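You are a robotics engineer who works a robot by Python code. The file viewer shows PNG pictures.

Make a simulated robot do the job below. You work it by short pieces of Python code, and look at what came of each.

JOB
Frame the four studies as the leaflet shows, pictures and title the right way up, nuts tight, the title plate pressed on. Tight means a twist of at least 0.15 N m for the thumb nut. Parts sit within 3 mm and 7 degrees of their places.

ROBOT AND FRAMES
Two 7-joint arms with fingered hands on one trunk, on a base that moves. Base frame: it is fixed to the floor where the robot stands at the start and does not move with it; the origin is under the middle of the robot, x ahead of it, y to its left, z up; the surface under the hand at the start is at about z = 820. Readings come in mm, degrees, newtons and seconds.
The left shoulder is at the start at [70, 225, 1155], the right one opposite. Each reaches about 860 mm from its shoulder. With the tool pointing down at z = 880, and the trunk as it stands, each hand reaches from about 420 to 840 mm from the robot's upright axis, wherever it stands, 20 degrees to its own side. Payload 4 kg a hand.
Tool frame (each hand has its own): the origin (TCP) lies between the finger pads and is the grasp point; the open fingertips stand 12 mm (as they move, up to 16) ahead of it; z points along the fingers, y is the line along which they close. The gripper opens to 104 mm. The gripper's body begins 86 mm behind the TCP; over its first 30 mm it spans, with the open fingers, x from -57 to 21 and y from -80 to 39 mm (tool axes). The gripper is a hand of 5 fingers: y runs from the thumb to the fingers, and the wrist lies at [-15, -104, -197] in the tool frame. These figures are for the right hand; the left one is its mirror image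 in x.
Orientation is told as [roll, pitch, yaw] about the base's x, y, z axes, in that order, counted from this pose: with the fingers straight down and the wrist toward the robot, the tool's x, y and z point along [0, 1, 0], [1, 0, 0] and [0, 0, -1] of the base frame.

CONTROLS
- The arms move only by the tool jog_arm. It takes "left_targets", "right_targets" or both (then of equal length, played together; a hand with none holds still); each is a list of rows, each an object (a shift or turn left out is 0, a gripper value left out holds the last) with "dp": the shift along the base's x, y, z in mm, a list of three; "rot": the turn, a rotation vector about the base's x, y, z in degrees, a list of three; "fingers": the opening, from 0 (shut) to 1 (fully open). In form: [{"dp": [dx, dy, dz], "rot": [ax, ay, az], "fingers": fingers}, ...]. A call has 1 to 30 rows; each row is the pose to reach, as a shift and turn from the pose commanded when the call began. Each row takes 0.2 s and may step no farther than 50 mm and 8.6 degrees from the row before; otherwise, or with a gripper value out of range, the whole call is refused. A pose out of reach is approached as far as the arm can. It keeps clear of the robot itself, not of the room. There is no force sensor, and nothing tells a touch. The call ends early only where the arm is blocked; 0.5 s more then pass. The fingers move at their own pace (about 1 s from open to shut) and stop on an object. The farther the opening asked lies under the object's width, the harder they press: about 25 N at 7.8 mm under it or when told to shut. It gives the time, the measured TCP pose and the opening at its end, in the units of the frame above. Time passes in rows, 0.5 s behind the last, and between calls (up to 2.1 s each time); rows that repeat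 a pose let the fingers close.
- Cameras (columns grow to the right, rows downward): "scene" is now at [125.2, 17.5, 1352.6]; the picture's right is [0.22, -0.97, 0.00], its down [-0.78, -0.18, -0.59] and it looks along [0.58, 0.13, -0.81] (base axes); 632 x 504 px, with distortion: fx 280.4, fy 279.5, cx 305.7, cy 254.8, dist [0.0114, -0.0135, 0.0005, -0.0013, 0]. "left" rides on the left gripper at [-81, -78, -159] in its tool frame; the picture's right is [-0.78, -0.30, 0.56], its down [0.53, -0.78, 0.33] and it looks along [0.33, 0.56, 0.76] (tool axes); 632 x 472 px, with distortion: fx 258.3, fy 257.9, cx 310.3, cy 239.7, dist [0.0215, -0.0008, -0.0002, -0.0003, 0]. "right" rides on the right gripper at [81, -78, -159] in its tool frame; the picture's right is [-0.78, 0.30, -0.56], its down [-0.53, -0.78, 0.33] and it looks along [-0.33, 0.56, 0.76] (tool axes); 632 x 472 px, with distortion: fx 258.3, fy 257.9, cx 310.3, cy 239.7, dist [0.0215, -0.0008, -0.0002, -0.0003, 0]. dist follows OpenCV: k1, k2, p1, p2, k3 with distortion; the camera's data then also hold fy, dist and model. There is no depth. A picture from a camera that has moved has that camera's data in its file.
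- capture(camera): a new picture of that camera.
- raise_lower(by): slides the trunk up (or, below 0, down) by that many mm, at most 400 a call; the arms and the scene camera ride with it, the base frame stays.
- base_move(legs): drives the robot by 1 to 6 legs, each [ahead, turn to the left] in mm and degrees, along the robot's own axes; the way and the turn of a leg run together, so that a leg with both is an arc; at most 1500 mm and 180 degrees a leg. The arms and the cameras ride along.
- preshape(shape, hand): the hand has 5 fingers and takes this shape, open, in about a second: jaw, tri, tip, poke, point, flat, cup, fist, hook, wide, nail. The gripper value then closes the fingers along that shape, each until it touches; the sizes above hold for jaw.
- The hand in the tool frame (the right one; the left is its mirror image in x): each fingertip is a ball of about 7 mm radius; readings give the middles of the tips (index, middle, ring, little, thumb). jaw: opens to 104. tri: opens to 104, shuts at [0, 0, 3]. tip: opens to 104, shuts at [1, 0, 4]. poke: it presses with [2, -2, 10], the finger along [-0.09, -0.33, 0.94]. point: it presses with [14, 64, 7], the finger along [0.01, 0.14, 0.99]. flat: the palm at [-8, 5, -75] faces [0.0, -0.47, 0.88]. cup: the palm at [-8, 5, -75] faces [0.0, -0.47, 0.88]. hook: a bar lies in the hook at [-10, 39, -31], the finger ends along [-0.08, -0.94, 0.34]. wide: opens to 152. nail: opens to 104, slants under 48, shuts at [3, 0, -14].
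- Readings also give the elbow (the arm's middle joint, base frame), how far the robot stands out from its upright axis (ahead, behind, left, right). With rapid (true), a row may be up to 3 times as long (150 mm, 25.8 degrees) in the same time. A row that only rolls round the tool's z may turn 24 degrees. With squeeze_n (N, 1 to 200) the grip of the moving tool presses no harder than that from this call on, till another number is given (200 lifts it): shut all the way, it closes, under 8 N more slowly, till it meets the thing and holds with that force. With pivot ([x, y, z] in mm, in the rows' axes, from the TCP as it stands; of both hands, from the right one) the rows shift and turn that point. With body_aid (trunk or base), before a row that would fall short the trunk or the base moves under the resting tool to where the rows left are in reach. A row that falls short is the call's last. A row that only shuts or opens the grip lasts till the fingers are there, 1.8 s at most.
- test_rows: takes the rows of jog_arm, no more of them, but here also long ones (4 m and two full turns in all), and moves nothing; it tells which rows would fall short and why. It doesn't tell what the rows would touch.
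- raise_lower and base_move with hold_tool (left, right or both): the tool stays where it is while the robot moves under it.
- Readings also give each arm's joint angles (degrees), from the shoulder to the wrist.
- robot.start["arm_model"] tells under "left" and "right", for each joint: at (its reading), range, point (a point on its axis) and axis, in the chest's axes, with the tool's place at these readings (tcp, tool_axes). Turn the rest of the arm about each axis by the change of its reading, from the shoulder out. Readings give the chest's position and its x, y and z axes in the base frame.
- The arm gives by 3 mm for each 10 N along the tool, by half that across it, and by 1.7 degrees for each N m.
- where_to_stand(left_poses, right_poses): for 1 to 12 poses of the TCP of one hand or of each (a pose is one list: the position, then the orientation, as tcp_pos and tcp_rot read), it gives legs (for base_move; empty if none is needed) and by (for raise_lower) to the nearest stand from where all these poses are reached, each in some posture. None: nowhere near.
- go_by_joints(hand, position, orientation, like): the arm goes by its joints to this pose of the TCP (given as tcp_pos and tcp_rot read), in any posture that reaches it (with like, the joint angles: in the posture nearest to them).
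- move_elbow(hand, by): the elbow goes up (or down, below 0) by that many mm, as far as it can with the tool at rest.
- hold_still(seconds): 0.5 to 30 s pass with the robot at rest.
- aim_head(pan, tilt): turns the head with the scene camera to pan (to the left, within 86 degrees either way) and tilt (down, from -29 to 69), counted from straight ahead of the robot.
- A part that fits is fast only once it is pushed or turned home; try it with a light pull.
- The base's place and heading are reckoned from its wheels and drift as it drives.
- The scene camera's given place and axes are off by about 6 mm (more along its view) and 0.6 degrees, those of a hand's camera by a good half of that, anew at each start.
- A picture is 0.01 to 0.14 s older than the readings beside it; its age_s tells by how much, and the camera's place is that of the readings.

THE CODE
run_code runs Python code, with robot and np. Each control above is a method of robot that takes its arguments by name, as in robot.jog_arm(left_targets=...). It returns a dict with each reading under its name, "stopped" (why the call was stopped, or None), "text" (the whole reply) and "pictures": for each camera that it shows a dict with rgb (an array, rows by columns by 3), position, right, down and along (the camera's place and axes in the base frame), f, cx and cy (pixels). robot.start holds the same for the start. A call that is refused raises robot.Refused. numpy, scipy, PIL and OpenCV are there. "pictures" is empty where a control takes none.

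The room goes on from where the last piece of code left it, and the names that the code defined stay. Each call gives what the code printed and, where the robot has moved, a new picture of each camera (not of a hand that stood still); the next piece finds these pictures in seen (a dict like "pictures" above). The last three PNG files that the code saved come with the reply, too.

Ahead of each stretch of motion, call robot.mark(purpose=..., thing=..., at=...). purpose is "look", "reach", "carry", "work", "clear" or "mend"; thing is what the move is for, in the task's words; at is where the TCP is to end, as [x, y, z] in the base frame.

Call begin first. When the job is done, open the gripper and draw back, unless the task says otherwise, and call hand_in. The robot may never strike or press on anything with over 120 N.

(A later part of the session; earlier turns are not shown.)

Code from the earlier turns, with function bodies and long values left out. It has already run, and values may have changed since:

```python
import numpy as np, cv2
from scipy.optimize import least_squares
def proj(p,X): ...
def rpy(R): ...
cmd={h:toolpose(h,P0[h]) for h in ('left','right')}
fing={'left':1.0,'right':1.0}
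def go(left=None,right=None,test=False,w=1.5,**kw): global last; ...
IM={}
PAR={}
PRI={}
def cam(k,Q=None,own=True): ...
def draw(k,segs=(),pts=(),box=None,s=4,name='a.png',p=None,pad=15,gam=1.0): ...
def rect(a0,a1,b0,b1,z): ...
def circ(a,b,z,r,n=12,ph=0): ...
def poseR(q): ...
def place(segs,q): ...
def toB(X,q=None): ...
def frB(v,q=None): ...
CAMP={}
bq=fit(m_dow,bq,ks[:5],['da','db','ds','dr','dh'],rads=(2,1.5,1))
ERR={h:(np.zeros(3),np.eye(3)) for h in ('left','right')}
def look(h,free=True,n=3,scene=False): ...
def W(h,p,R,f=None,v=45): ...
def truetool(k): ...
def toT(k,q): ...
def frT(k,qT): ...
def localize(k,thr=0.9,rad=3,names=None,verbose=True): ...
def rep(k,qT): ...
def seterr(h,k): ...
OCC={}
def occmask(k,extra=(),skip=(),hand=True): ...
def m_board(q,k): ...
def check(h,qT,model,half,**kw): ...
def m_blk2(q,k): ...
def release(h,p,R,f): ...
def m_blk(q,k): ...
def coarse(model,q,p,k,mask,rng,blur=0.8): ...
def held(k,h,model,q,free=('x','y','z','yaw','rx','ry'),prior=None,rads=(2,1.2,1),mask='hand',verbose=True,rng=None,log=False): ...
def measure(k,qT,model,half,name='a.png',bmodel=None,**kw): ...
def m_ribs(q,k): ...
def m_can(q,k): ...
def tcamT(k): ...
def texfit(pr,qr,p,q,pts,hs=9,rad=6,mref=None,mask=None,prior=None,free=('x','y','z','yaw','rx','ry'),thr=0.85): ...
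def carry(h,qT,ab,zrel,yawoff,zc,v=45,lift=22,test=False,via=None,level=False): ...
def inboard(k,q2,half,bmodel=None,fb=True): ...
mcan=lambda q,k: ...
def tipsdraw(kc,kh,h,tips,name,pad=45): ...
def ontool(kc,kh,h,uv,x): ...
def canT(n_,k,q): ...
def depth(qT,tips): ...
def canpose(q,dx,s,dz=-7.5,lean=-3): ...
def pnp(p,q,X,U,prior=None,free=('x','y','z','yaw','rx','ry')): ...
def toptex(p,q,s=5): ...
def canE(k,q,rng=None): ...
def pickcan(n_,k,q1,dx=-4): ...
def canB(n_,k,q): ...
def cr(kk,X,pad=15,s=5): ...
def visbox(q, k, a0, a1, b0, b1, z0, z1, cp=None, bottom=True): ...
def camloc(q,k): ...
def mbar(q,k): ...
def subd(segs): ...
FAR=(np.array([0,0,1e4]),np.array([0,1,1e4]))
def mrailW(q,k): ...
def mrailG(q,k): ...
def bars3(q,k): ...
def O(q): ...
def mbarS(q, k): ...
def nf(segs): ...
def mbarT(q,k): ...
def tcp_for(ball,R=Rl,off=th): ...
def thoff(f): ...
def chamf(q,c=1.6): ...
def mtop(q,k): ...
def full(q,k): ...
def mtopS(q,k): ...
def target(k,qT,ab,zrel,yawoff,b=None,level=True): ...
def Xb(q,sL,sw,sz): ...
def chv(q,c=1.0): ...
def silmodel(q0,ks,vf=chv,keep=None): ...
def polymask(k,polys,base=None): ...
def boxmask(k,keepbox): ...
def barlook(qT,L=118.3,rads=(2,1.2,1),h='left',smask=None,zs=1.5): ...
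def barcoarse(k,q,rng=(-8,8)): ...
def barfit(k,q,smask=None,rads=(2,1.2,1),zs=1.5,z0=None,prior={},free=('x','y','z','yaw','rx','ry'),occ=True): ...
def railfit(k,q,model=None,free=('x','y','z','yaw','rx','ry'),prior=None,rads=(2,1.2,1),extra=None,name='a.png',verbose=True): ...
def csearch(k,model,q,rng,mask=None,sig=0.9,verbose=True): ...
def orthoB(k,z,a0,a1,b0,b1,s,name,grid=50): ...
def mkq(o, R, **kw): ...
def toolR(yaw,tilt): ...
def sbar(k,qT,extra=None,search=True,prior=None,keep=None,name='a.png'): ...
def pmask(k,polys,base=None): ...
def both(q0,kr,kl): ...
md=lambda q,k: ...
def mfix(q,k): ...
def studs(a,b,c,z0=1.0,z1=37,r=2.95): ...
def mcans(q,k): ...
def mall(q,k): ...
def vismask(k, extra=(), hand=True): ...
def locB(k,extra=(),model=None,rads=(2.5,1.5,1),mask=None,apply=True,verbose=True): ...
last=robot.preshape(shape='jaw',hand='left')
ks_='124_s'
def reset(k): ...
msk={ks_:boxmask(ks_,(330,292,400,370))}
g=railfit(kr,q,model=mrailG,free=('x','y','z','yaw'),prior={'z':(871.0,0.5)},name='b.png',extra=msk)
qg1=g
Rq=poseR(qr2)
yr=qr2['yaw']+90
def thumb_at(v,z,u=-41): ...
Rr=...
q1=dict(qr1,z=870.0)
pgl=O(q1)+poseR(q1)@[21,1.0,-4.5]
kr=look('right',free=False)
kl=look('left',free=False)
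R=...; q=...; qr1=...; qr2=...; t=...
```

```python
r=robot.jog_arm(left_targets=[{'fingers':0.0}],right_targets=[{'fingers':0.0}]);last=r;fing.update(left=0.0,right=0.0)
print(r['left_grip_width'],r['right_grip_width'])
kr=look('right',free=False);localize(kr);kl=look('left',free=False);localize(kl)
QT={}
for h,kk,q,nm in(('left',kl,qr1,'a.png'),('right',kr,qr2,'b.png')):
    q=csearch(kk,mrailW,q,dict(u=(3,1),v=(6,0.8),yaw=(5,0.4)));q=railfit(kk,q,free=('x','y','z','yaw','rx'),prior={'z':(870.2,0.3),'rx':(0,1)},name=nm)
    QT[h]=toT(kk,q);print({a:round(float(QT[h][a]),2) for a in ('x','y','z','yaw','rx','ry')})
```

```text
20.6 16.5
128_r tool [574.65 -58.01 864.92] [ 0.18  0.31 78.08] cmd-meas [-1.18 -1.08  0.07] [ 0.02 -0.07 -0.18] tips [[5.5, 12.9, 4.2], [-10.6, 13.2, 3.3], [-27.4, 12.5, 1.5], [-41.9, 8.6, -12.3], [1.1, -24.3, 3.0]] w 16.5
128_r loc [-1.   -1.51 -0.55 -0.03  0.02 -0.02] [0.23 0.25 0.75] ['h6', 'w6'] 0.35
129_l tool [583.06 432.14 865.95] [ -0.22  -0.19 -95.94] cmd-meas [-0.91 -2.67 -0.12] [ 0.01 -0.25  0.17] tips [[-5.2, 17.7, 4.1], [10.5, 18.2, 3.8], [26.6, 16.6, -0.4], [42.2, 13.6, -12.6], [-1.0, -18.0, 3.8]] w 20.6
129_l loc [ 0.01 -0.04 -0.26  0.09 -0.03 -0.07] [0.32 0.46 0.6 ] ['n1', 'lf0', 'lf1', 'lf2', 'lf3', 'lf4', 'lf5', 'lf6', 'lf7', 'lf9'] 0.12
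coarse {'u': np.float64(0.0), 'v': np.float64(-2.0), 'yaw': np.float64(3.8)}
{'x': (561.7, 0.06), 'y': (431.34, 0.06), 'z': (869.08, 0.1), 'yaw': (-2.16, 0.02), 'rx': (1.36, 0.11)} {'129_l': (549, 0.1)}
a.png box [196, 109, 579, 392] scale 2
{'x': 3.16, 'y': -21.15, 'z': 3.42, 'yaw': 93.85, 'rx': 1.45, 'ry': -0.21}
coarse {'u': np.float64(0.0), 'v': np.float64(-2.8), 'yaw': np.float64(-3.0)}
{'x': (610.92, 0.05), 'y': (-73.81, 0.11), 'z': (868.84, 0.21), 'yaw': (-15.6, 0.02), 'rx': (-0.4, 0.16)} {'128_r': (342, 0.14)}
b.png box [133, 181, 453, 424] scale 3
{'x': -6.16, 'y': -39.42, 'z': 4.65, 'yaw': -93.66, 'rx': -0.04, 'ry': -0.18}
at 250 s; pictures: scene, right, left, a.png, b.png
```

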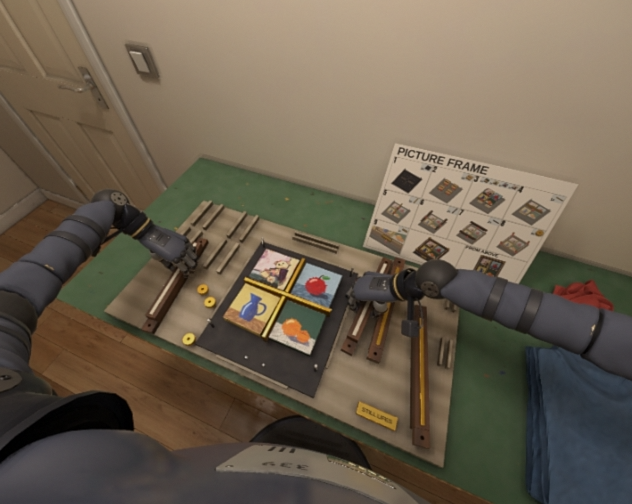

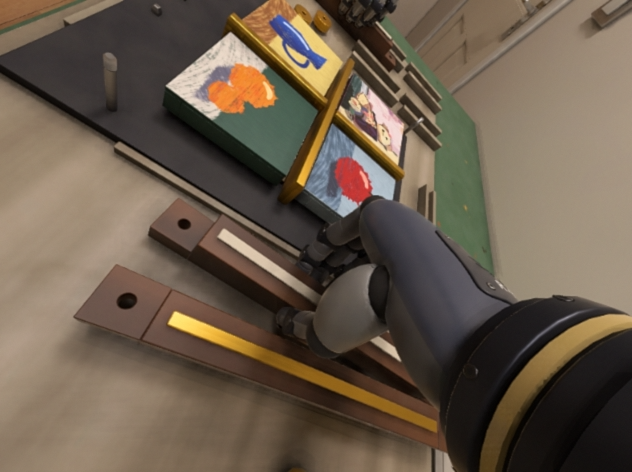

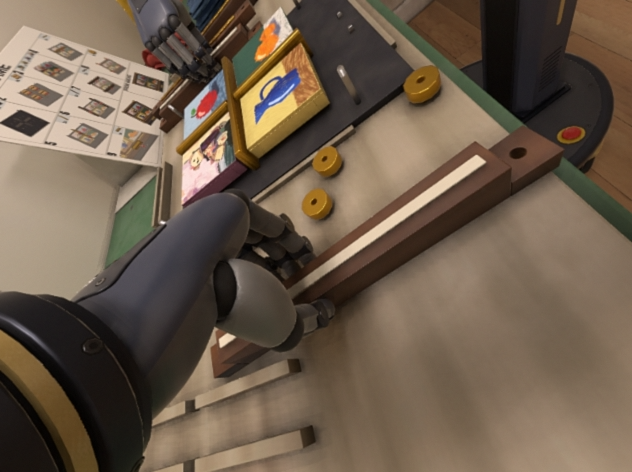

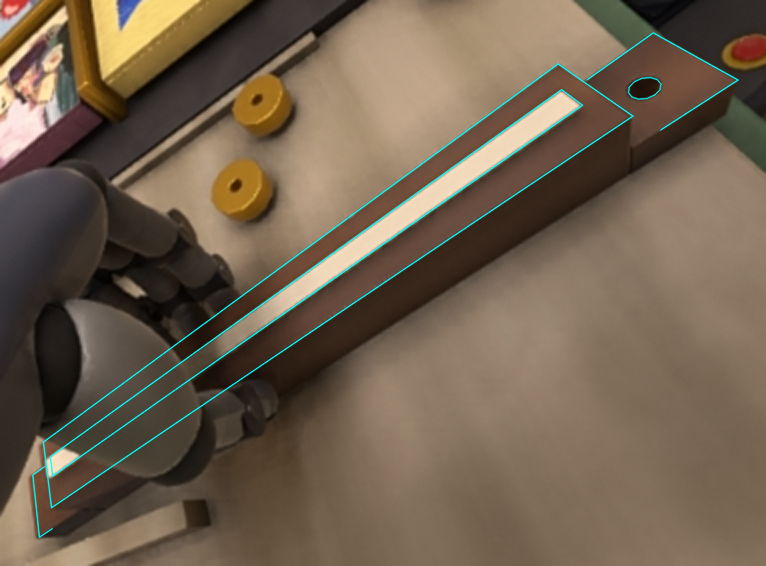

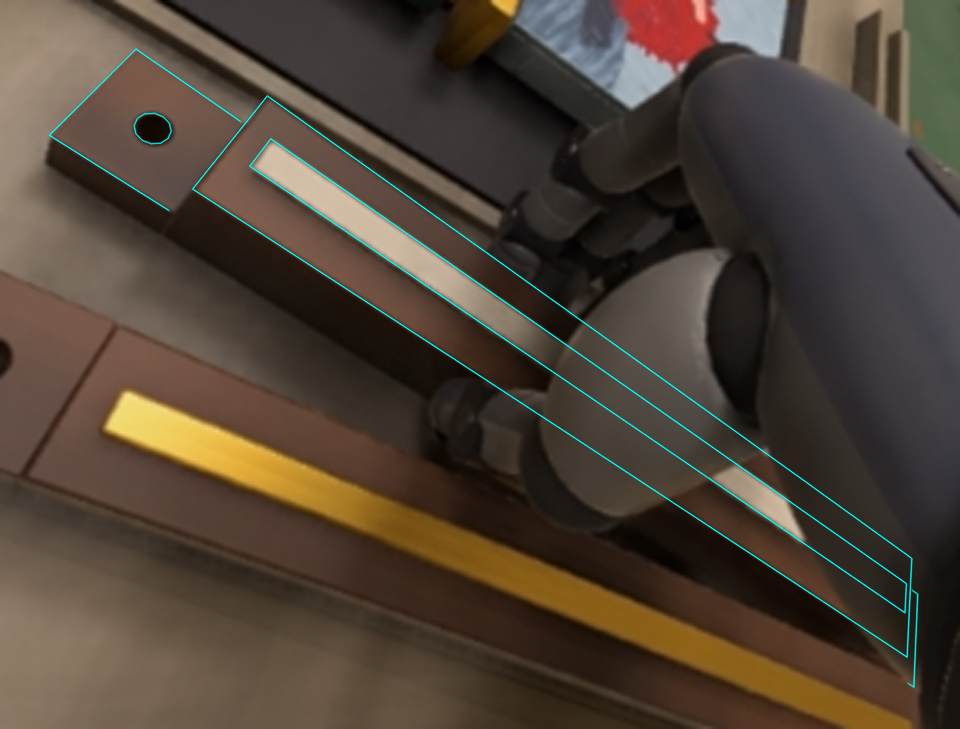

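```python
bb=dict(bq,x=569.6,y=134.8,yaw=-9.95);BB=dict(bb,rx=0,ry=0)
pHl,RHl=target(kl,dict(QT['left'],rx=0.7,ry=0),(0,133),32+40.5+15,0,b=bb);pHr,RHr=target(kr,QT['right'],(0,-133),32+40.5+15,0,b=bb)
print(pHl,rpy(RHl),pHr,rpy(RHr))
pl0=cmd['left'][0].copy();pr0=cmd['right'][0].copy()
L=[(pl0+[0,0,12],None,None,6),(pl0+[2,-6,66],None,None,18),(pHl+[-5,25,3],RHl,None,25),(pHl,RHl,None,12)]
Rr=[(pr0+[0,0,12],None,None,6),(pr0+[0,2,66],None,None,18),(pHr+[8,-10,3],RHr,None,25),(pHr,RHr,None,12)]
if go(left=L,right=Rr,test=True):
    robot.mark(purpose='carry',thing='the two white-striped rails',at=[float(v) for v in pHr])
    go(left=L,right=Rr)
    kr=look('right',scene=True);localize(kr);kl=look('left');localize(kl);ks_=kr[:-1]+'s';localize(ks_,verbose=False)
    QW={'left':frT(kl,QT['left']),'right':frT(kr,QT['right'])}
    for kk,nm in((kl,'a.png'),(kr,'b.png')):
        draw(kk,nf(sum([place(mrailW(q,kk),q) for q in QW.values()],[])+place(mfix(BB,kk),BB)),name=nm,s=2,box=(0,0,632,472))
```

```text
[612.9667942  260.99093248 931.60932018] [   0.2732248    -0.75985115 -103.55719532] [507.96541166  14.8058928  930.97262183] [ 0.09642075 -0.12538342 83.54653138]
15 rows: every row is in reach
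left cmd [613.  261.  931.6] [   0.3   -0.8 -103.6] read [613.4, 262.1, 930.5] [0.4, -0.8, -103.7] grip 20.7 q [33.6, 43.7, -32.1, 83.4, 89.4, -91.3, -83.7] t 253.6
right cmd [508.   14.8 931. ] [ 0.1 -0.1 83.5] read [507.7, 15.3, 930.2] [0.2, 0.2, 83.3] grip 16.6 q [61.6, 33.5, -91.4, 113.8, 62.8, -47.4, -2.1] t 253.6
130_r tool [507.81  14.32 931.35] [ 0.27  0.2  83.29] cmd-meas [ 0.16  0.49 -0.38] [ 0.3  -0.21  0.25] tips [[5.4, 13.2, 4.2], [-10.4, 13.6, 4.2], [-27.4, 12.5, 1.5], [-41.7, 9.9, -13.0], [1.1, -24.3, 3.0]] w 16.6
130_r loc [-0.26 -1.   -0.13 -0.03  0.01 -0.07] [0.34 0.36 0.5 ] ['n2', 'h6'] 0.1
131_l tool [612.18 262.79 930.62] [   0.36   -0.8  -103.7 ] cmd-meas [ 0.79 -1.8   0.99] [0.06 0.07 0.14] tips [[-5.6, 18.2, 4.0], [9.7, 18.1, 4.2], [26.9, 17.1, 1.0], [41.9, 13.6, -11.6], [-1.0, -18.0, 3.8]] w 20.7
131_l loc [ 0.94  0.11  0.13  0.01 -0.07  0.03] [0.3  0.19 0.51] ['n1', 'n2', 'h4', 'lf0', 'lf1', 'lf2', 'lf3', 'lf4', 'lf6', 'lf9'] 0.09
a.png box (0, 0, 632, 472) scale 2
b.png box (0, 0, 632, 472) scale 2
at 254 s; pictures: scene, right, left, a.png, b.png
```

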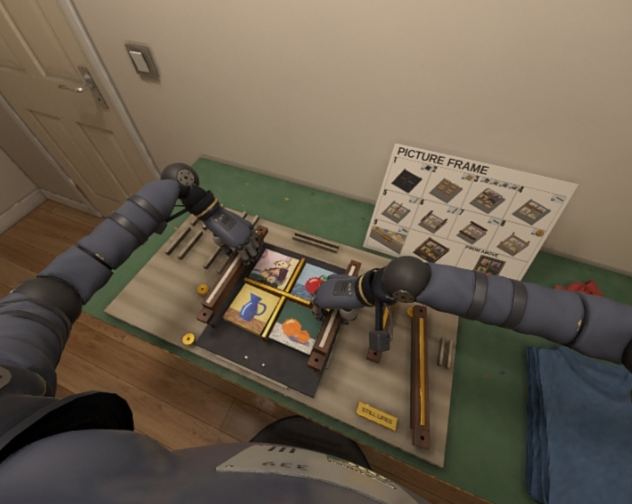

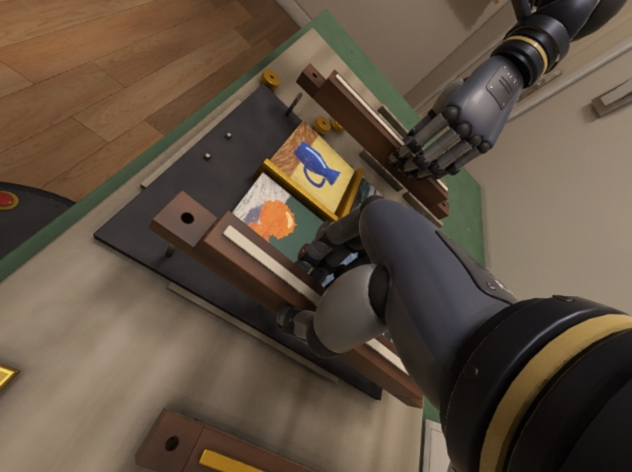

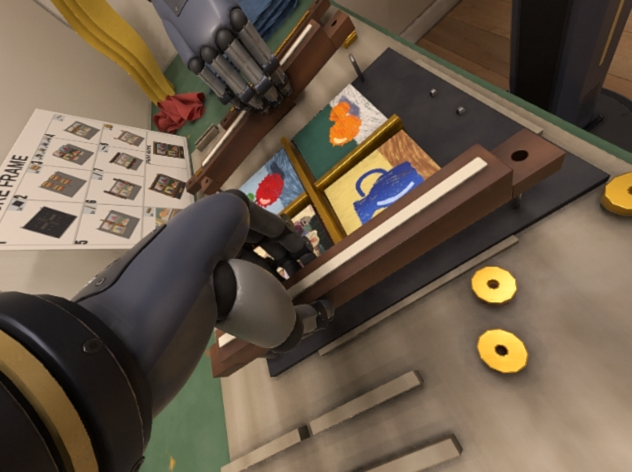

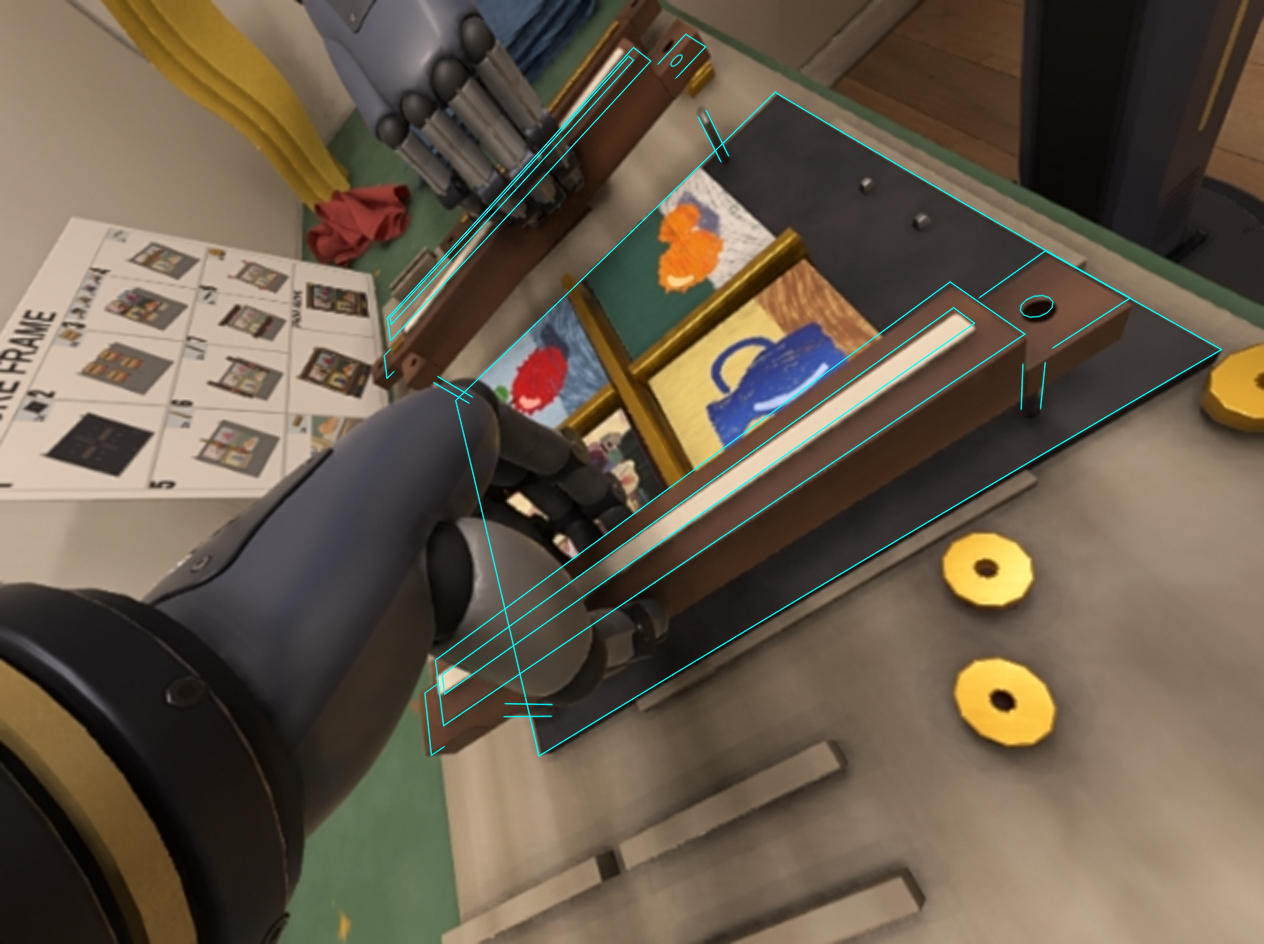

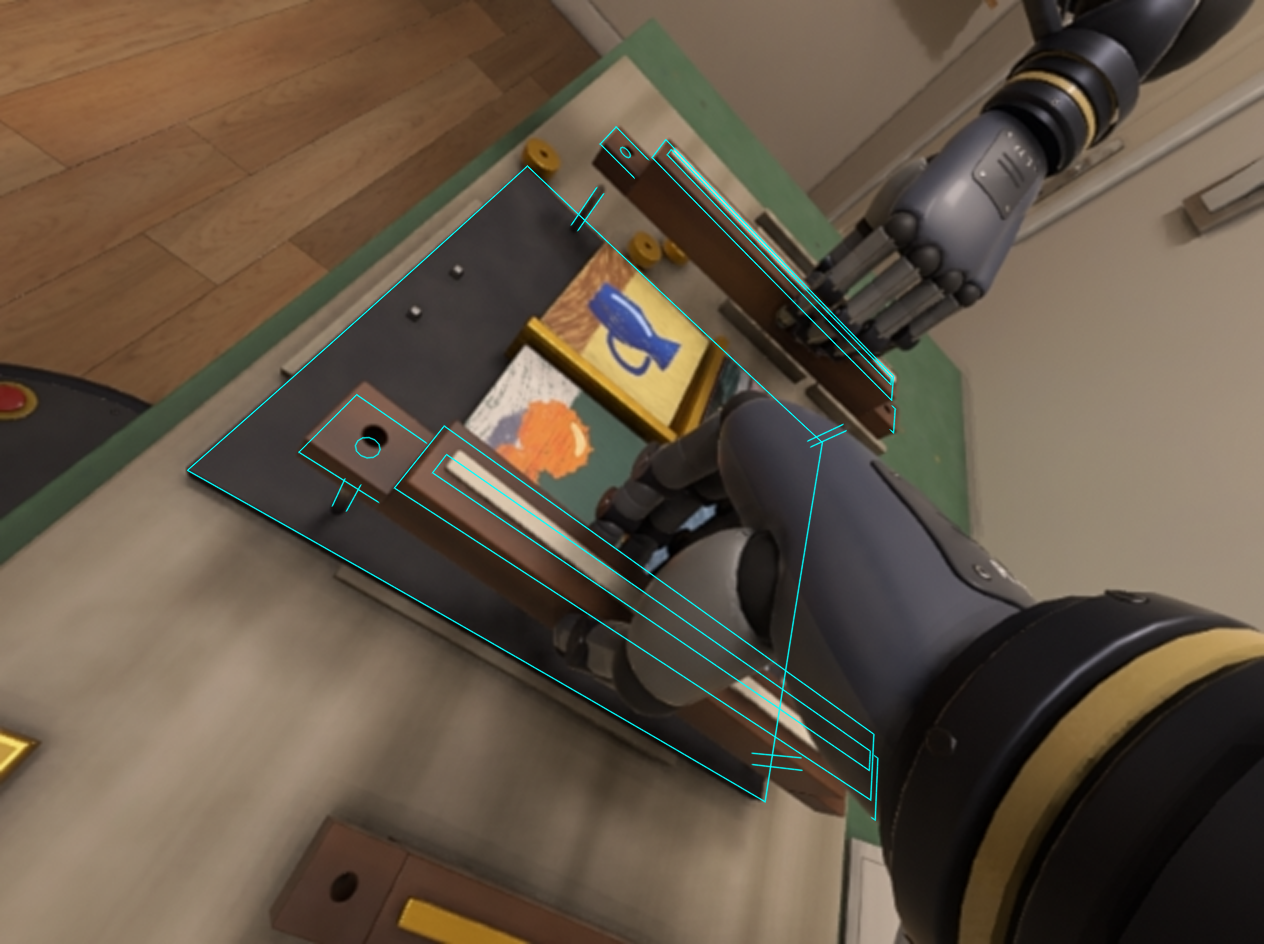

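```python
from scipy.ndimage import map_coordinates
def obox(q,lo,hi): return (O(q),poseR(q),np.array(lo,float),np.array(hi,float))
def handboxes(h,k=None):
    if k is None: t,R=cmd[h][0]-ERR[h][0],cmd[h][1]
    else: t,R=truetool(k)
    m=1 if h=='right' else -1;out=[]
    for lo,hi in(([-54,5,-75],[18,72,15]),([-16,-50,-70],[16,-5,14]),([-60,-95,-215],[30,55,-55]),([55,-110,-195],[110,-50,-130]),([-65,-160,-420],[40,-55,-190])):
        xs=sorted([m*lo[0],m*hi[0]]);out.append((t,R,np.array([xs[0],lo[1],lo[2]],float),np.array([xs[1],hi[1],hi[2]],float)))
    return out
def hidden(cp,X,boxes,eps=0.8):
    h=np.zeros(len(X),bool)
    for o,R,lo,hi in boxes:
        c=R.T@(cp-o);P=(X-o)@R;d=P-c;d[np.abs(d)<1e-9]=1e-9
        t1=(lo+eps-c)/d;t2=(hi-eps-c)/d;tn=np.minimum(t1,t2).max(1);tf=np.maximum(t1,t2).min(1)
        h|=(tn<tf)&(tn<1)&(tf>0)
    return h
def railboxes(q,gold=False):
    lap=(-17,0) if gold else (-32,-17)
    return [obox(q,[-118.2,-14,-32],[118.2,14,0]),obox(q,[-147,-14,lap[0]],[147,14,lap[1]]),obox(q,[-112,-4,-1],[112,4,2.8])]
def fixedboxes():
    B=[obox(BB,[a-51,b-51,5],[a+51,b+51,23.3]) for a in(-60,60) for b in(-60,60)]
    B+=[obox(BB,[-4.7,-118.3,0],[4.7,118.3,32]),obox(BB,[-118,-4.7,0],[118,4.7,32]),obox(BB,[-184,-150,-8],[150,150,0])]
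    return B+list(PLACED.values()) if False else B+sum(PLACED.values(),[])
PLACED={}
def edges(k,segs,rad,boxes,mask,step=2.0,thr=0.03):
    p=cam(k);im=LI.setdefault(k,cv2.GaussianBlur(np.log(IM[k]['rgb'].astype(np.float32)+20),(0,0),0.6));Hh,Ww=im.shape[:2]
    I=[];T=[]
    sg=np.array(segs);uA=proj(p,sg[:,0]);uB=proj(p,sg[:,1])
    for i in range(len(sg)):
        if uA[i,0]<-5000 or uB[i,0]<-5000: continue
        n=int(np.linalg.norm(uA[i]-uB[i])/step+0.7)
        if n>400: continue
        for j in range(n): I.append(i);T.append((j+.5)/n)
    if not I: return None
    I=np.array(I);T=np.array(T);D=sg[I,1]-sg[I,0];X=sg[I,0]+T[:,None]*D
    u=proj(p,X);d=proj(p,X+0.02*D)-u;d/=np.linalg.norm(d,axis=1)[:,None]+1e-12;N=np.c_[-d[:,1],d[:,0]]
    ok=(u[:,0]>4)&(u[:,0]<Ww-5)&(u[:,1]>4)&(u[:,1]<Hh-5)&~hidden(p['position'],X,boxes)
    if mask is not None:
        ui=np.clip(u.round().astype(int),0,[Ww-1,Hh-1]);ok&=mask[ui[:,1],ui[:,0]]==0
    I,T,u,N,d=I[ok],T[ok],u[ok],N[ok],d[ok]
    if len(I)==0: return None
    s=np.arange(-rad-0.75,rad+0.76,0.25);pr=0
    for o in(-0.8,0,0.8):
        P=u[:,None]+o*d[:,None]+s[None,:,None]*N[:,None]
        pr=pr+np.stack([map_coordinates(im[...,c],[P[...,1],P[...,0]],order=1) for c in range(3)],-1)/3
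    g=np.linalg.norm(pr[:,4:]-pr[:,:-4],axis=2);ss=s[2:-2];j=g[:,1:-1].argmax(1)+1;r=np.arange(len(j))
    a,b,c=g[r,j-1],g[r,j],g[r,j+1];ok=(b>=a)&(b>=c)&(b>thr)
    off=ss[j]+0.25*np.clip(0.5*(a-c)/(a-2*b+c-1e-9),-1,1)
    return I[ok],T[ok],(u+off[:,None]*N)[ok],N[ok],np.minimum(b[ok]/0.15,1)
LI={}
def jfit(objs,keys,boxes,rads=(2,1.2,0.9),camfree=True,verbose=True,sig=0.45):
    """objs: name -> dict(model,q,free,prior,keys,boxes,w)"""
    cn=[f'{k}{b}{i}' for k in keys for b in 'tr' for i in range(3)] if camfree else []
    for n in cn: PAR.setdefault(n,0.0)
    on=[(n,a) for n,o in objs.items() for a in o.get('free',())]
    for rad in rads:
        E={}
        for k in keys:
            bx=boxes(k)+sum([o['boxes'](o['q']) for o in objs.values() if 'boxes' in o],[])
            m=None if k[-1]=='s' else occmask(k,skip=tuple(OCC))
            for n,o in objs.items():
                if k not in o.get('keys',keys): continue
                sg=np.array(o['model'](o['q'],k));e=edges(k,O(o['q'])+sg@poseR(o['q']).T,rad,bx,m)
                if e is not None and len(e[0]): E[n,k]=e+(sg,)
        def res(x,parts=False):
            Q=dict(PAR);Q.update(zip(cn,x));qs={n:dict(o['q']) for n,o in objs.items()}
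            for (n,a),v in zip(on,x[len(cn):]): qs[n][a]=v
            out={};cs={k:cam(k,Q) for k in keys}
            for (n,k),(I,T,U,N,w,sg) in E.items():
                if objs[n].get('shape'): sg=np.array(objs[n]['model'](qs[n],k))
                X=O(qs[n])+(sg[I,0]+T[:,None]*(sg[I,1]-sg[I,0]))@poseR(qs[n]).T
                out[n,k]=((proj(cs[k],X)-U)*N).sum(1)
            if parts: return out
            r=[]
            for key,e in out.items():
                I=E[key][0];cnt=np.bincount(I)[I];z=e/0.25
                r.append(np.sign(z)*np.sqrt(4*np.log1p(z*z/4))*0.25/sig*E[key][4]*objs[key[0]].get('w',1)/np.sqrt(np.maximum(cnt/5,1)))
            r.append(x[:len(cn)]/np.array([PRI[a][1] for a in cn]))
            r.append(np.array([(qs[n][a]-m)/s for n,o in objs.items() for a,(m,s) in o.get('prior',{}).items()]))
            return np.concatenate(r)
        x0=np.array([PAR[n] for n in cn]+[objs[n]['q'][a] for n,a in on],float)
        so=least_squares(res,x0,x_scale=1.0,max_nfev=12);PAR.update(zip(cn,so.x))
        for k in keys: CAMP.pop(k,None)
        for (n,a),v in zip(on,so.x[len(cn):]): objs[n]['q']=dict(objs[n]['q'],**{a:float(v)})
    if verbose:
        sd=np.sqrt(np.diag(np.linalg.pinv(so.jac.T@so.jac)))
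        for k in keys if camfree else []: print(k,np.round([PAR[f'{k}{b}{i}'] for b in 'tr' for i in range(3)],2))
        for n in objs: print(n,{a:(round(objs[n]['q'][a],2),round(float(sd[len(cn)+i]),2)) for i,(m,a) in enumerate(on) if m==n},{k:(len(e),round(float(np.median(np.abs(e))),2)) for (m,k),e in res(so.x,True).items() if m==n})
    return E
def jdraw(k,E,objs,name,box=None,s=3,gam=0.8):
    p=cam(k);segs=[];pts=[]
    for (n,kk),(I,T,U,N,w,sg) in E.items():
        if kk==k:
            q=objs[n]['q'];sg=np.array(objs[n]['model'](q,k));Wd=O(q)+sg@poseR(q).T;D=Wd[I,1]-Wd[I,0];L=np.linalg.norm(D,axis=1)[:,None]
            X=Wd[I,0]+T[:,None]*D;segs+=list(zip(X-0.45*D/L,X+0.45*D/L))
    draw(k,segs,box=box,s=s,name=name,gam=gam)
def mrail3(q,k,gold=False):
    w=14.0;L,LL=118.2,147.1;hl=17.0;c=camloc(q,k);s=rect(-112.1,112.1,-4.05,4.05,2.8)
    P=lambda *a:np.array(a,float)
    zt,zb=(0,-hl) if gold else (-hl,-32)
    for sg in(-1,1):
        s+=[(P(-L,sg*w,0),P(L,sg*w,0))]
        s+=[(P(-L,sg*w,-32),P(L,sg*w,-32)) if sg*c[1]>w else FAR]
    for g in(-1,1):
        s+=circ(g*133.1,0,zt,3.76)+[(P(g*LL,-w,zt),P(g*LL,w,zt))]
        s+=[(P(g*LL,-w,zb),P(g*LL,w,zb)) if g*c[0]>LL else FAR]
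        s+=[(P(g*L,-w,0),P(g*L,w,0)) if not gold else FAR]
        for sg in(-1,1):
            s+=[(P(g*L,sg*w,zt),P(g*LL,sg*w,zt)),(P(g*L,sg*w,zb),P(g*LL,sg*w,zb)) if sg*c[1]>w else FAR]
            s+=[(P(g*LL,sg*w,zt),P(g*LL,sg*w,zb)) if (sg*c[1]>w)!=(g*c[0]>LL) else FAR]
    return subd(s)
def mrail3G(q,k): return mrail3(q,k,True)
def mbase(q,k):
    c=camloc(q,k);P=lambda *a:np.array(a,float);s=[]
    for a in(-133,133):
        for b in(-133,133): s+=studs(a,b,c,2,19)+studs(a,b,c,19,36)
    # board top edges away from the fences
    for a in(-184,150):
        for g in(-1,1): s+=[(P(a,g*110,0),P(a,g*149,0))]
    for b in(-150,150): s+=[(P(112,b,0),P(149,b,0)),(P(-183,b,0),P(-140,b,0))]
    return s
def mcanv(q,k): return mcans(q,k)
kall={'left':kl,'right':kr}
def boxes(k): return fixedboxes()+sum([handboxes(h,kall[h]) for h in kall if k[-1]!=h[0]],[])
q=csearch(kr,mrailW,dict(QW['right'],ry=3.5),dict(u=(3,1),v=(4,1),yaw=(3,0.5),ry=(3,1)));QW['right']=q
objs=dict(board=dict(model=mbase,q=dict(BB),w=1.0),can=dict(model=mcanv,q=dict(BB),w=0.35),
 L=dict(model=mrail3,q=QW['left'],free=('x','y','z','yaw','rx','ry'),boxes=railboxes),R=dict(model=mrail3,q=QW['right'],free=('x','y','z','yaw','rx','ry'),boxes=railboxes))
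E=jfit(objs,[kl,kr,ks_],boxes,rads=(3,2,1.2,0.9))
def holes(q,z=-32): return np.array([toB(O(q)+poseR(q)@[g*133.1,0,z],BB) for g in(-1,1)]).round(1)
print(holes(objs['L']['q']),holes(objs['R']['q']))
jdraw(kl,E,objs,'a.png',box=(170,0,632,400));jdraw(kr,E,objs,'b.png',box=(80,50,470,420));jdraw(ks_,E,objs,'c.png',box=(180,210,380,400),s=6)
```

```text
coarse {'u': np.float64(2.0), 'v': np.float64(-2.0), 'yaw': np.float64(-0.5), 'ry': np.float64(2.0)}
131_l [ 1.76  0.04  1.58  0.03 -0.02  0.01]
130_r [ 0.21 -1.16  1.59 -0.14 -0.06 -0.  ]
130_s [ 0.45 -0.11  0.14  0.01 -0.05  0.01]
board {} {'131_l': (156, 0.16), '130_r': (121, 0.27), '130_s': (44, 0.42)}
can {} {'131_l': (136, 0.57), '130_r': (55, 0.59), '130_s': (172, 0.41)}
L {'x': (593.69, 0.13), 'y': (266.09, 0.12), 'z': (936.96, 0.17), 'yaw': (-10.26, 0.03), 'rx': (0.63, 0.13), 'ry': (-0.96, 0.05)} {'131_l': (797, 0.23), '130_r': (298, 0.18), '130_s': (181, 0.17)}
R {'x': (547.85, 0.12), 'y': (1.7, 0.14), 'z': (934.07, 0.19), 'yaw': (-10.86, 0.04), 'rx': (-1.29, 0.14), 'ry': (5.05, 0.05)} {'131_l': (358, 0.2), '130_r': (574, 0.19), '130_s': (116, 0.21)}
[[-131.5  134.5   55.4]
 [ 134.7  133.1   59.9]] [[-133.8 -133.4   66.6]
 [ 131.3 -137.6   43.2]]
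a.png box (170, 0, 632, 400) scale 3
b.png box (80, 50, 470, 420) scale 3
c.png box (180, 210, 380, 400) scale 6
at 254 s; pictures: a.png, b.png, c.png
```

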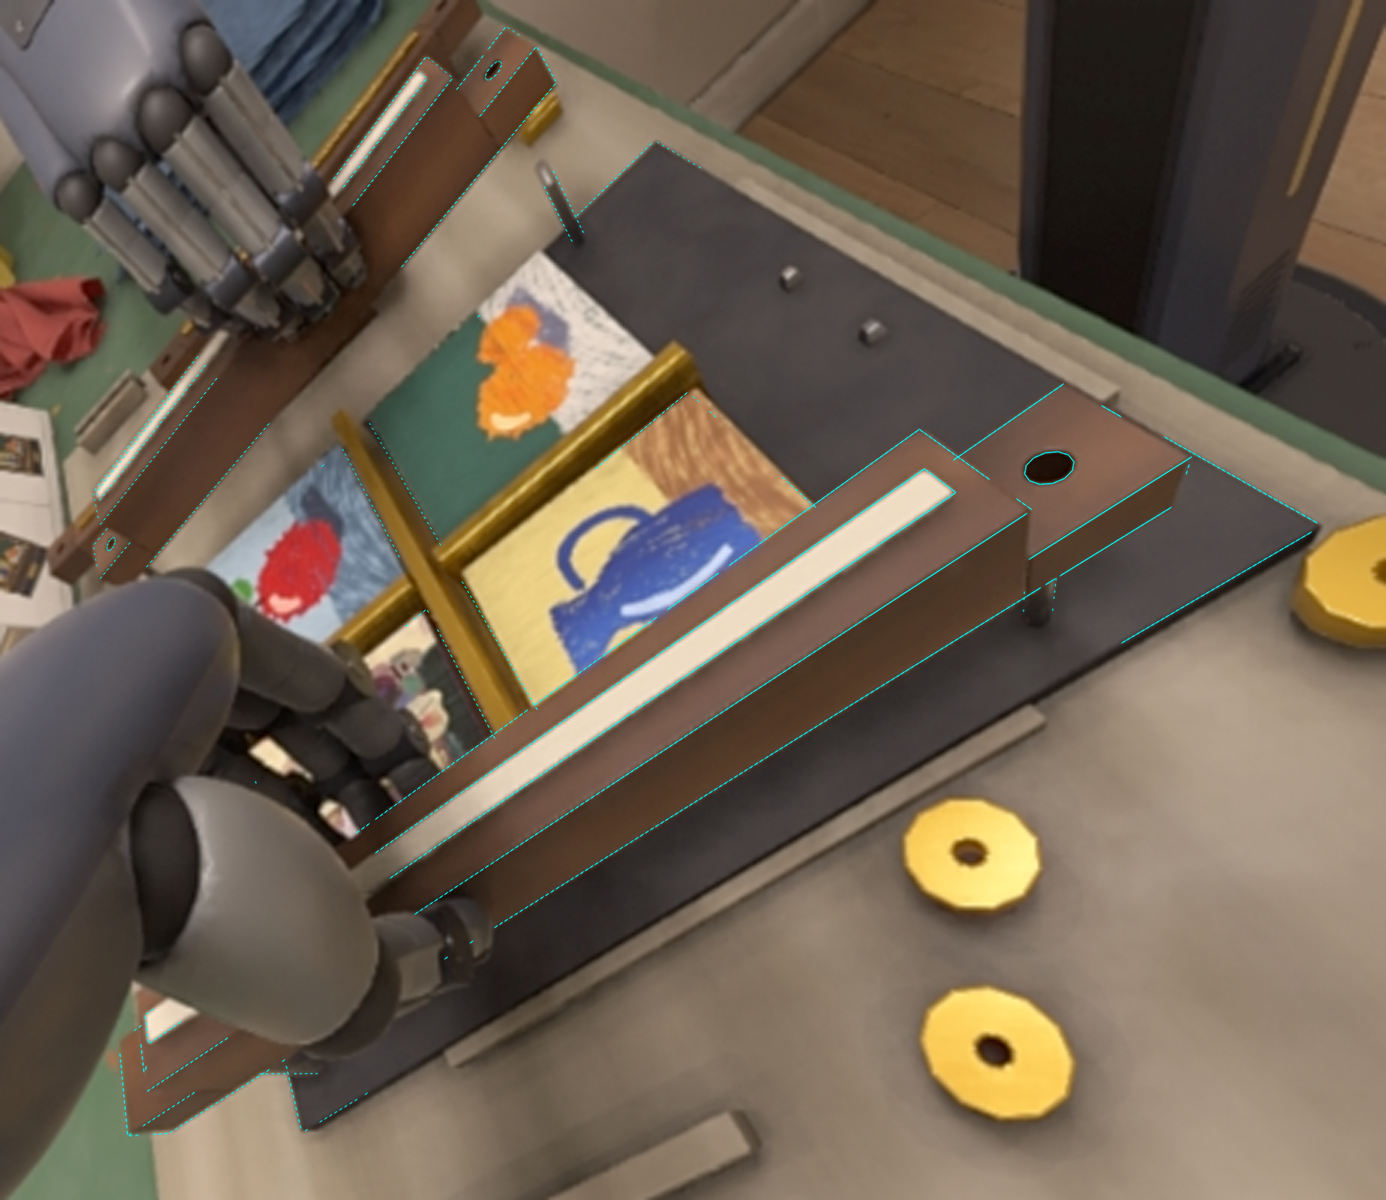

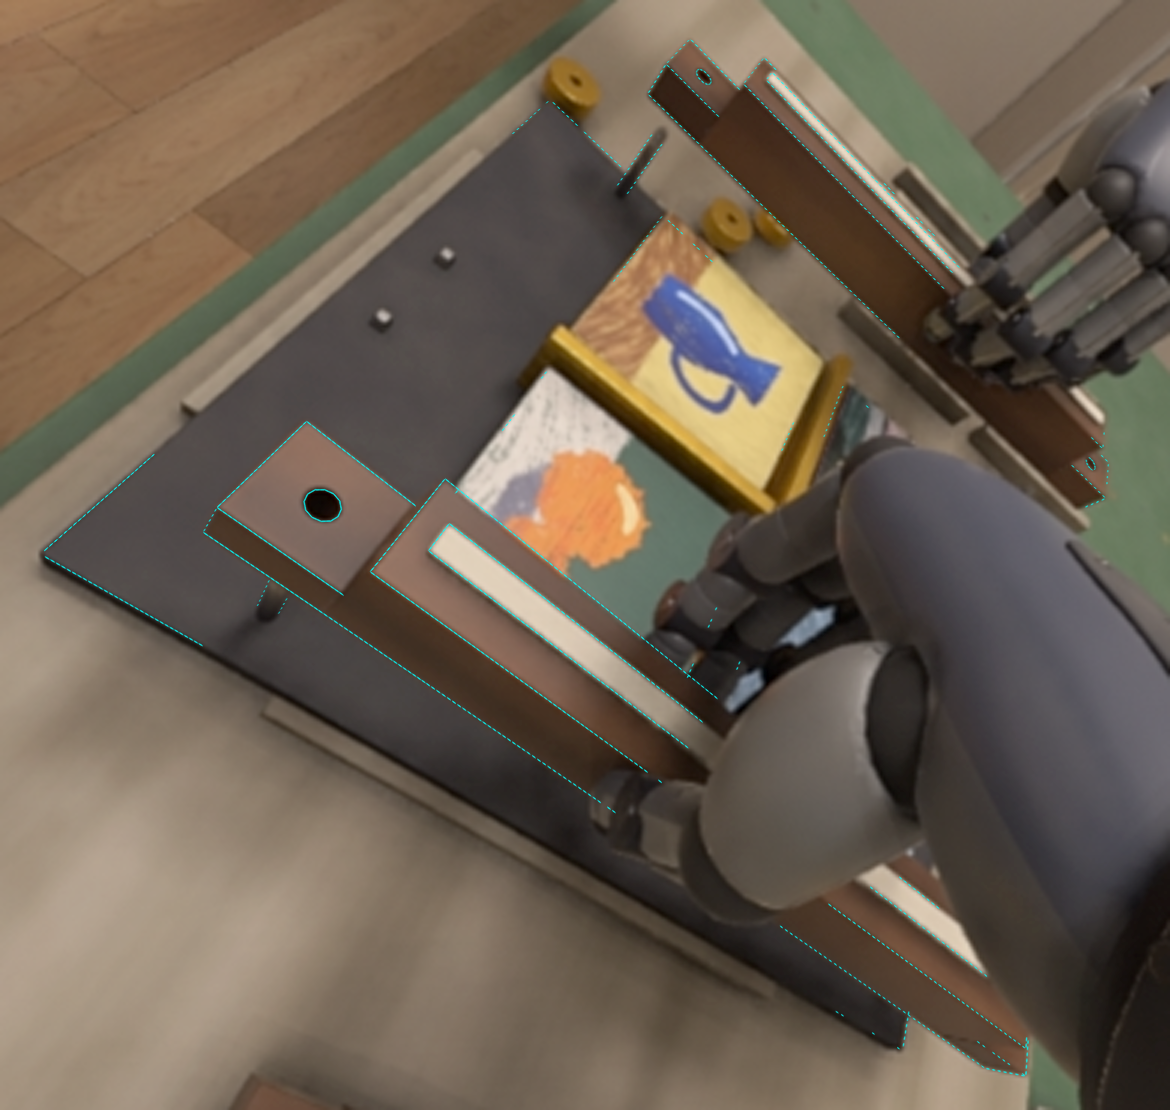

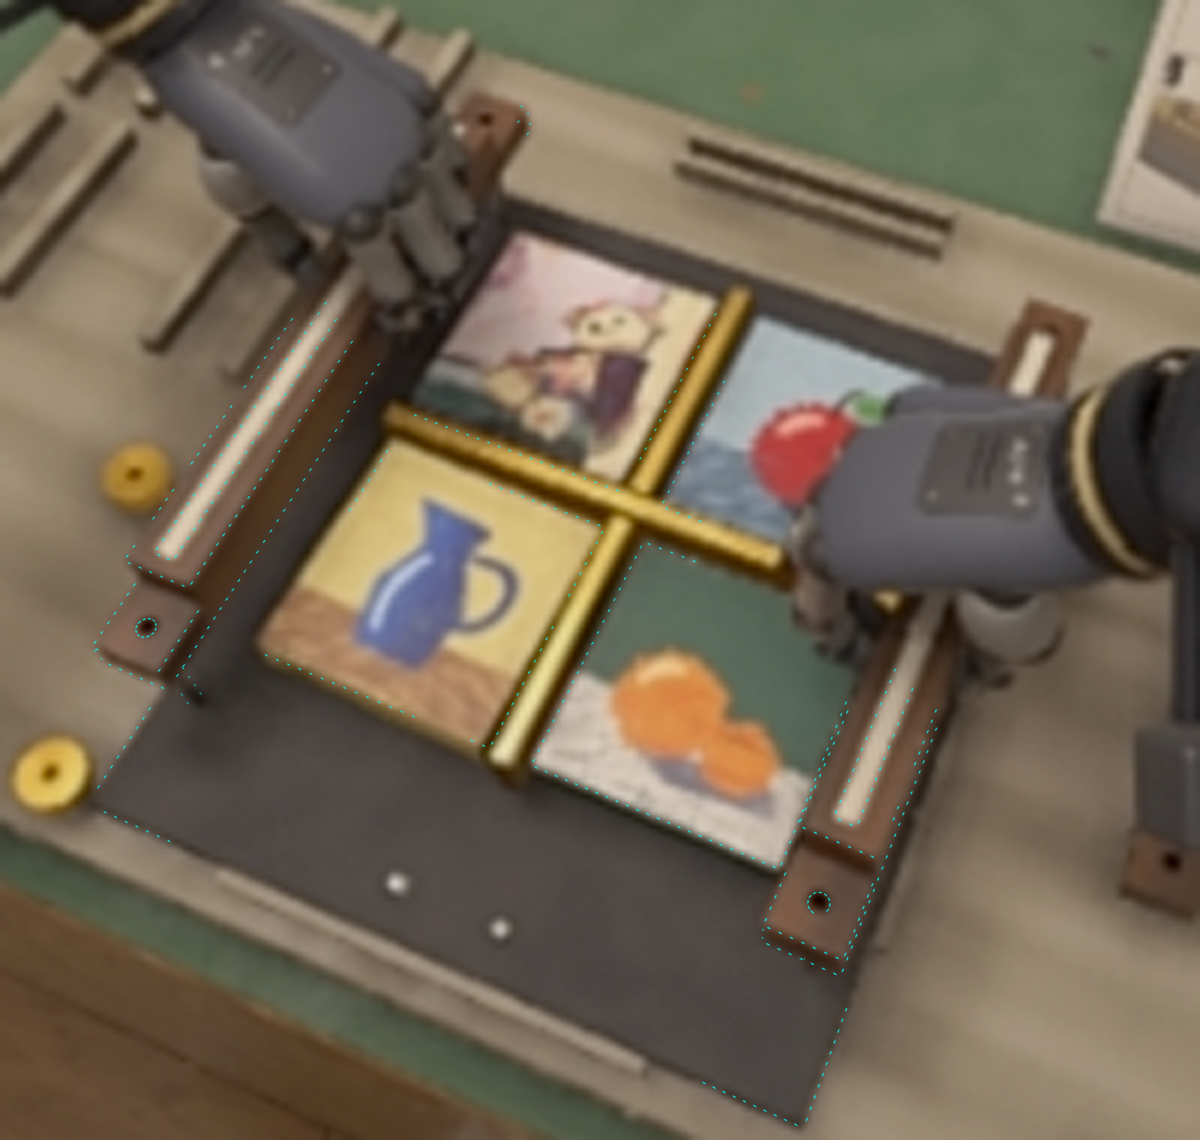

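```python
def moveto(h,k,q,o,yaw,rx=0,ry=0):
    dR=poseR(dict(yaw=yaw,rx=rx,ry=ry))@poseR(q).T;t,R=truetool(k)
    return cmd[h][0]+(np.array(o)+dR@(t-O(q)))-t,dR@cmd[h][1]
def rails(QT,models={'left':mrail3,'right':mrail3},rads=(3,2,1.2,0.9),search=False,hands=('left','right')):
    global kl,kr,ks_,kall,objs,E
    kr=look('right',free=False,scene=True);kl=look('left',free=False);ks_=kr[:-1]+'s';kall={'left':kl,'right':kr}
    objs=dict(board=dict(model=mbase,q=dict(BB),w=1.0),can=dict(model=mcanv,q=dict(BB),w=0.35))
    for n,o in STATIC.items(): objs[n]=dict(o)
    for h in hands:
        gold=models[h] is mrail3G;q=frT(kall[h],QT[h])
        if search: q=csearch(kall[h],mrailG if gold else mrailW,q,dict(v=(3,1),yaw=(4,0.5),ry=(4,1)))
        objs[h]=dict(model=models[h],q=q,free=('x','y','z','yaw','rx','ry'),boxes=(lambda q:railboxes(q,True)) if gold else railboxes)
    E=jfit(objs,[kl,kr,ks_],boxes,rads=rads)
    for h in hands:
        QT[h]=toT(kall[h],objs[h]['q']);print(h,holes(objs[h]['q'],-17 if models[h] is mrail3G else -32).tolist(),{a:round(float(QT[h][a]),2) for a in ('x','y','z','yaw','rx','ry')})
    jdraw(kl,E,objs,'a.png',box=(0,0,632,472),s=2);jdraw(kr,E,objs,'b.png',box=(0,0,632,472),s=2)
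STATIC={}
QT['left']=toT(kl,objs['L']['q']);QT['right']=toT(kr,objs['R']['q'])
pl,Rl=moveto('left',kl,objs['L']['q'],frB([0,133,32+46],BB),BB['yaw']);pr,Rr_=moveto('right',kr,objs['R']['q'],frB([0,-133,32+46],BB),BB['yaw'])
print(pl-cmd['left'][0],pr-cmd['right'][0])
go(left=[(pl+[0,0,5],Rl,None,3),(pl,Rl,None,3)],right=[(pr+[0,0,8],Rr_,None,2.0),(pr,Rr_,None,3)],w=0.5)
rails(QT)
```

```text
[ -1.18356224  -0.21856094 -12.01409499] [ -1.12265347   1.52631583 -12.29588934]
left cmd [611.8 260.8 919.6] [  -0.7   -1.4 -103.2] read [613.1, 264.4, 918.7] [-0.5, -1.4, -103.3] grip 20.1 q [33.4, 42.8, -32.5, 81.1, 89.3, -91.1, -84.8] t 255.3
right cmd [506.8  16.3 918.7] [-5.  -1.  84.4] read [506.9, 17.3, 918.6] [-4.9, -0.9, 84.5] grip 16.6 q [59.0, 33.7, -92.2, 115.3, 53.6, -46.0, -0.6] t 255.3
132_r tool [506.47  16.5  920.14] [-5.   -0.91 84.59] cmd-meas [ 0.37 -0.16 -1.47] [ 0.11 -0.05 -0.14] tips [[5.4, 13.2, 4.2], [-10.4, 13.6, 4.2], [-28.7, 11.3, -0.5], [-41.7, 9.9, -13.0], [-0.6, -23.3, 2.4]] w 16.6
133_l tool [612.87 262.61 919.57] [  -0.53   -1.52 -103.25] cmd-meas [-1.09 -1.83  0.02] [0.09 0.1  0.01] tips [[-7.3, 19.2, 4.2], [10.5, 17.1, 4.0], [27.8, 17.1, 0.9], [42.3, 14.3, -11.3], [-0.7, -18.8, 3.0]] w 20.1
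133_l [ 1.35  0.76  1.14  0.06 -0.04 -0.08]
132_r [ 0.58 -0.9   0.71 -0.1  -0.08  0.06]
132_s [ 0.64  0.09 -0.15  0.01 -0.04  0.02]
board {} {'133_l': (152, 0.14), '132_r': (137, 0.26), '132_s': (42, 0.41)}
can {} {'133_l': (132, 0.62), '132_r': (65, 0.64), '132_s': (173, 0.44)}
left {'x': (594.41, 0.13), 'y': (267.42, 0.13), 'z': (925.81, 0.16), 'yaw': (-11.23, 0.04), 'rx': (-0.33, 0.13), 'ry': (0.17, 0.06)} {'133_l': (819, 0.24), '132_r': (304, 0.21), '132_s': (180, 0.2)}
right {'x': (547.12, 0.13), 'y': (4.87, 0.13), 'z': (926.21, 0.17), 'yaw': (-9.64, 0.04), 'rx': (0.27, 0.14), 'ry': (-0.39, 0.04)} {'133_l': (364, 0.2), '132_r': (565, 0.19), '132_s': (116, 0.19)}
left [[-131.6, 137.7, 46.9], [134.5, 131.8, 46.1]] {'x': 0.83, 'y': -20.19, 'z': 4.96, 'yaw': 92.11, 'rx': 1.1, 'ry': -0.39}
right [[-132.6, -132.4, 46.0], [133.6, -131.0, 47.8]] {'x': -6.69, 'y': -41.05, 'z': 1.81, 'yaw': -94.29, 'rx': -0.93, 'ry': 4.62}
a.png box (0, 0, 632, 472) scale 2
b.png box (0, 0, 632, 472) scale 2
at 255 s; pictures: scene, right, left, a.png, b.png
```

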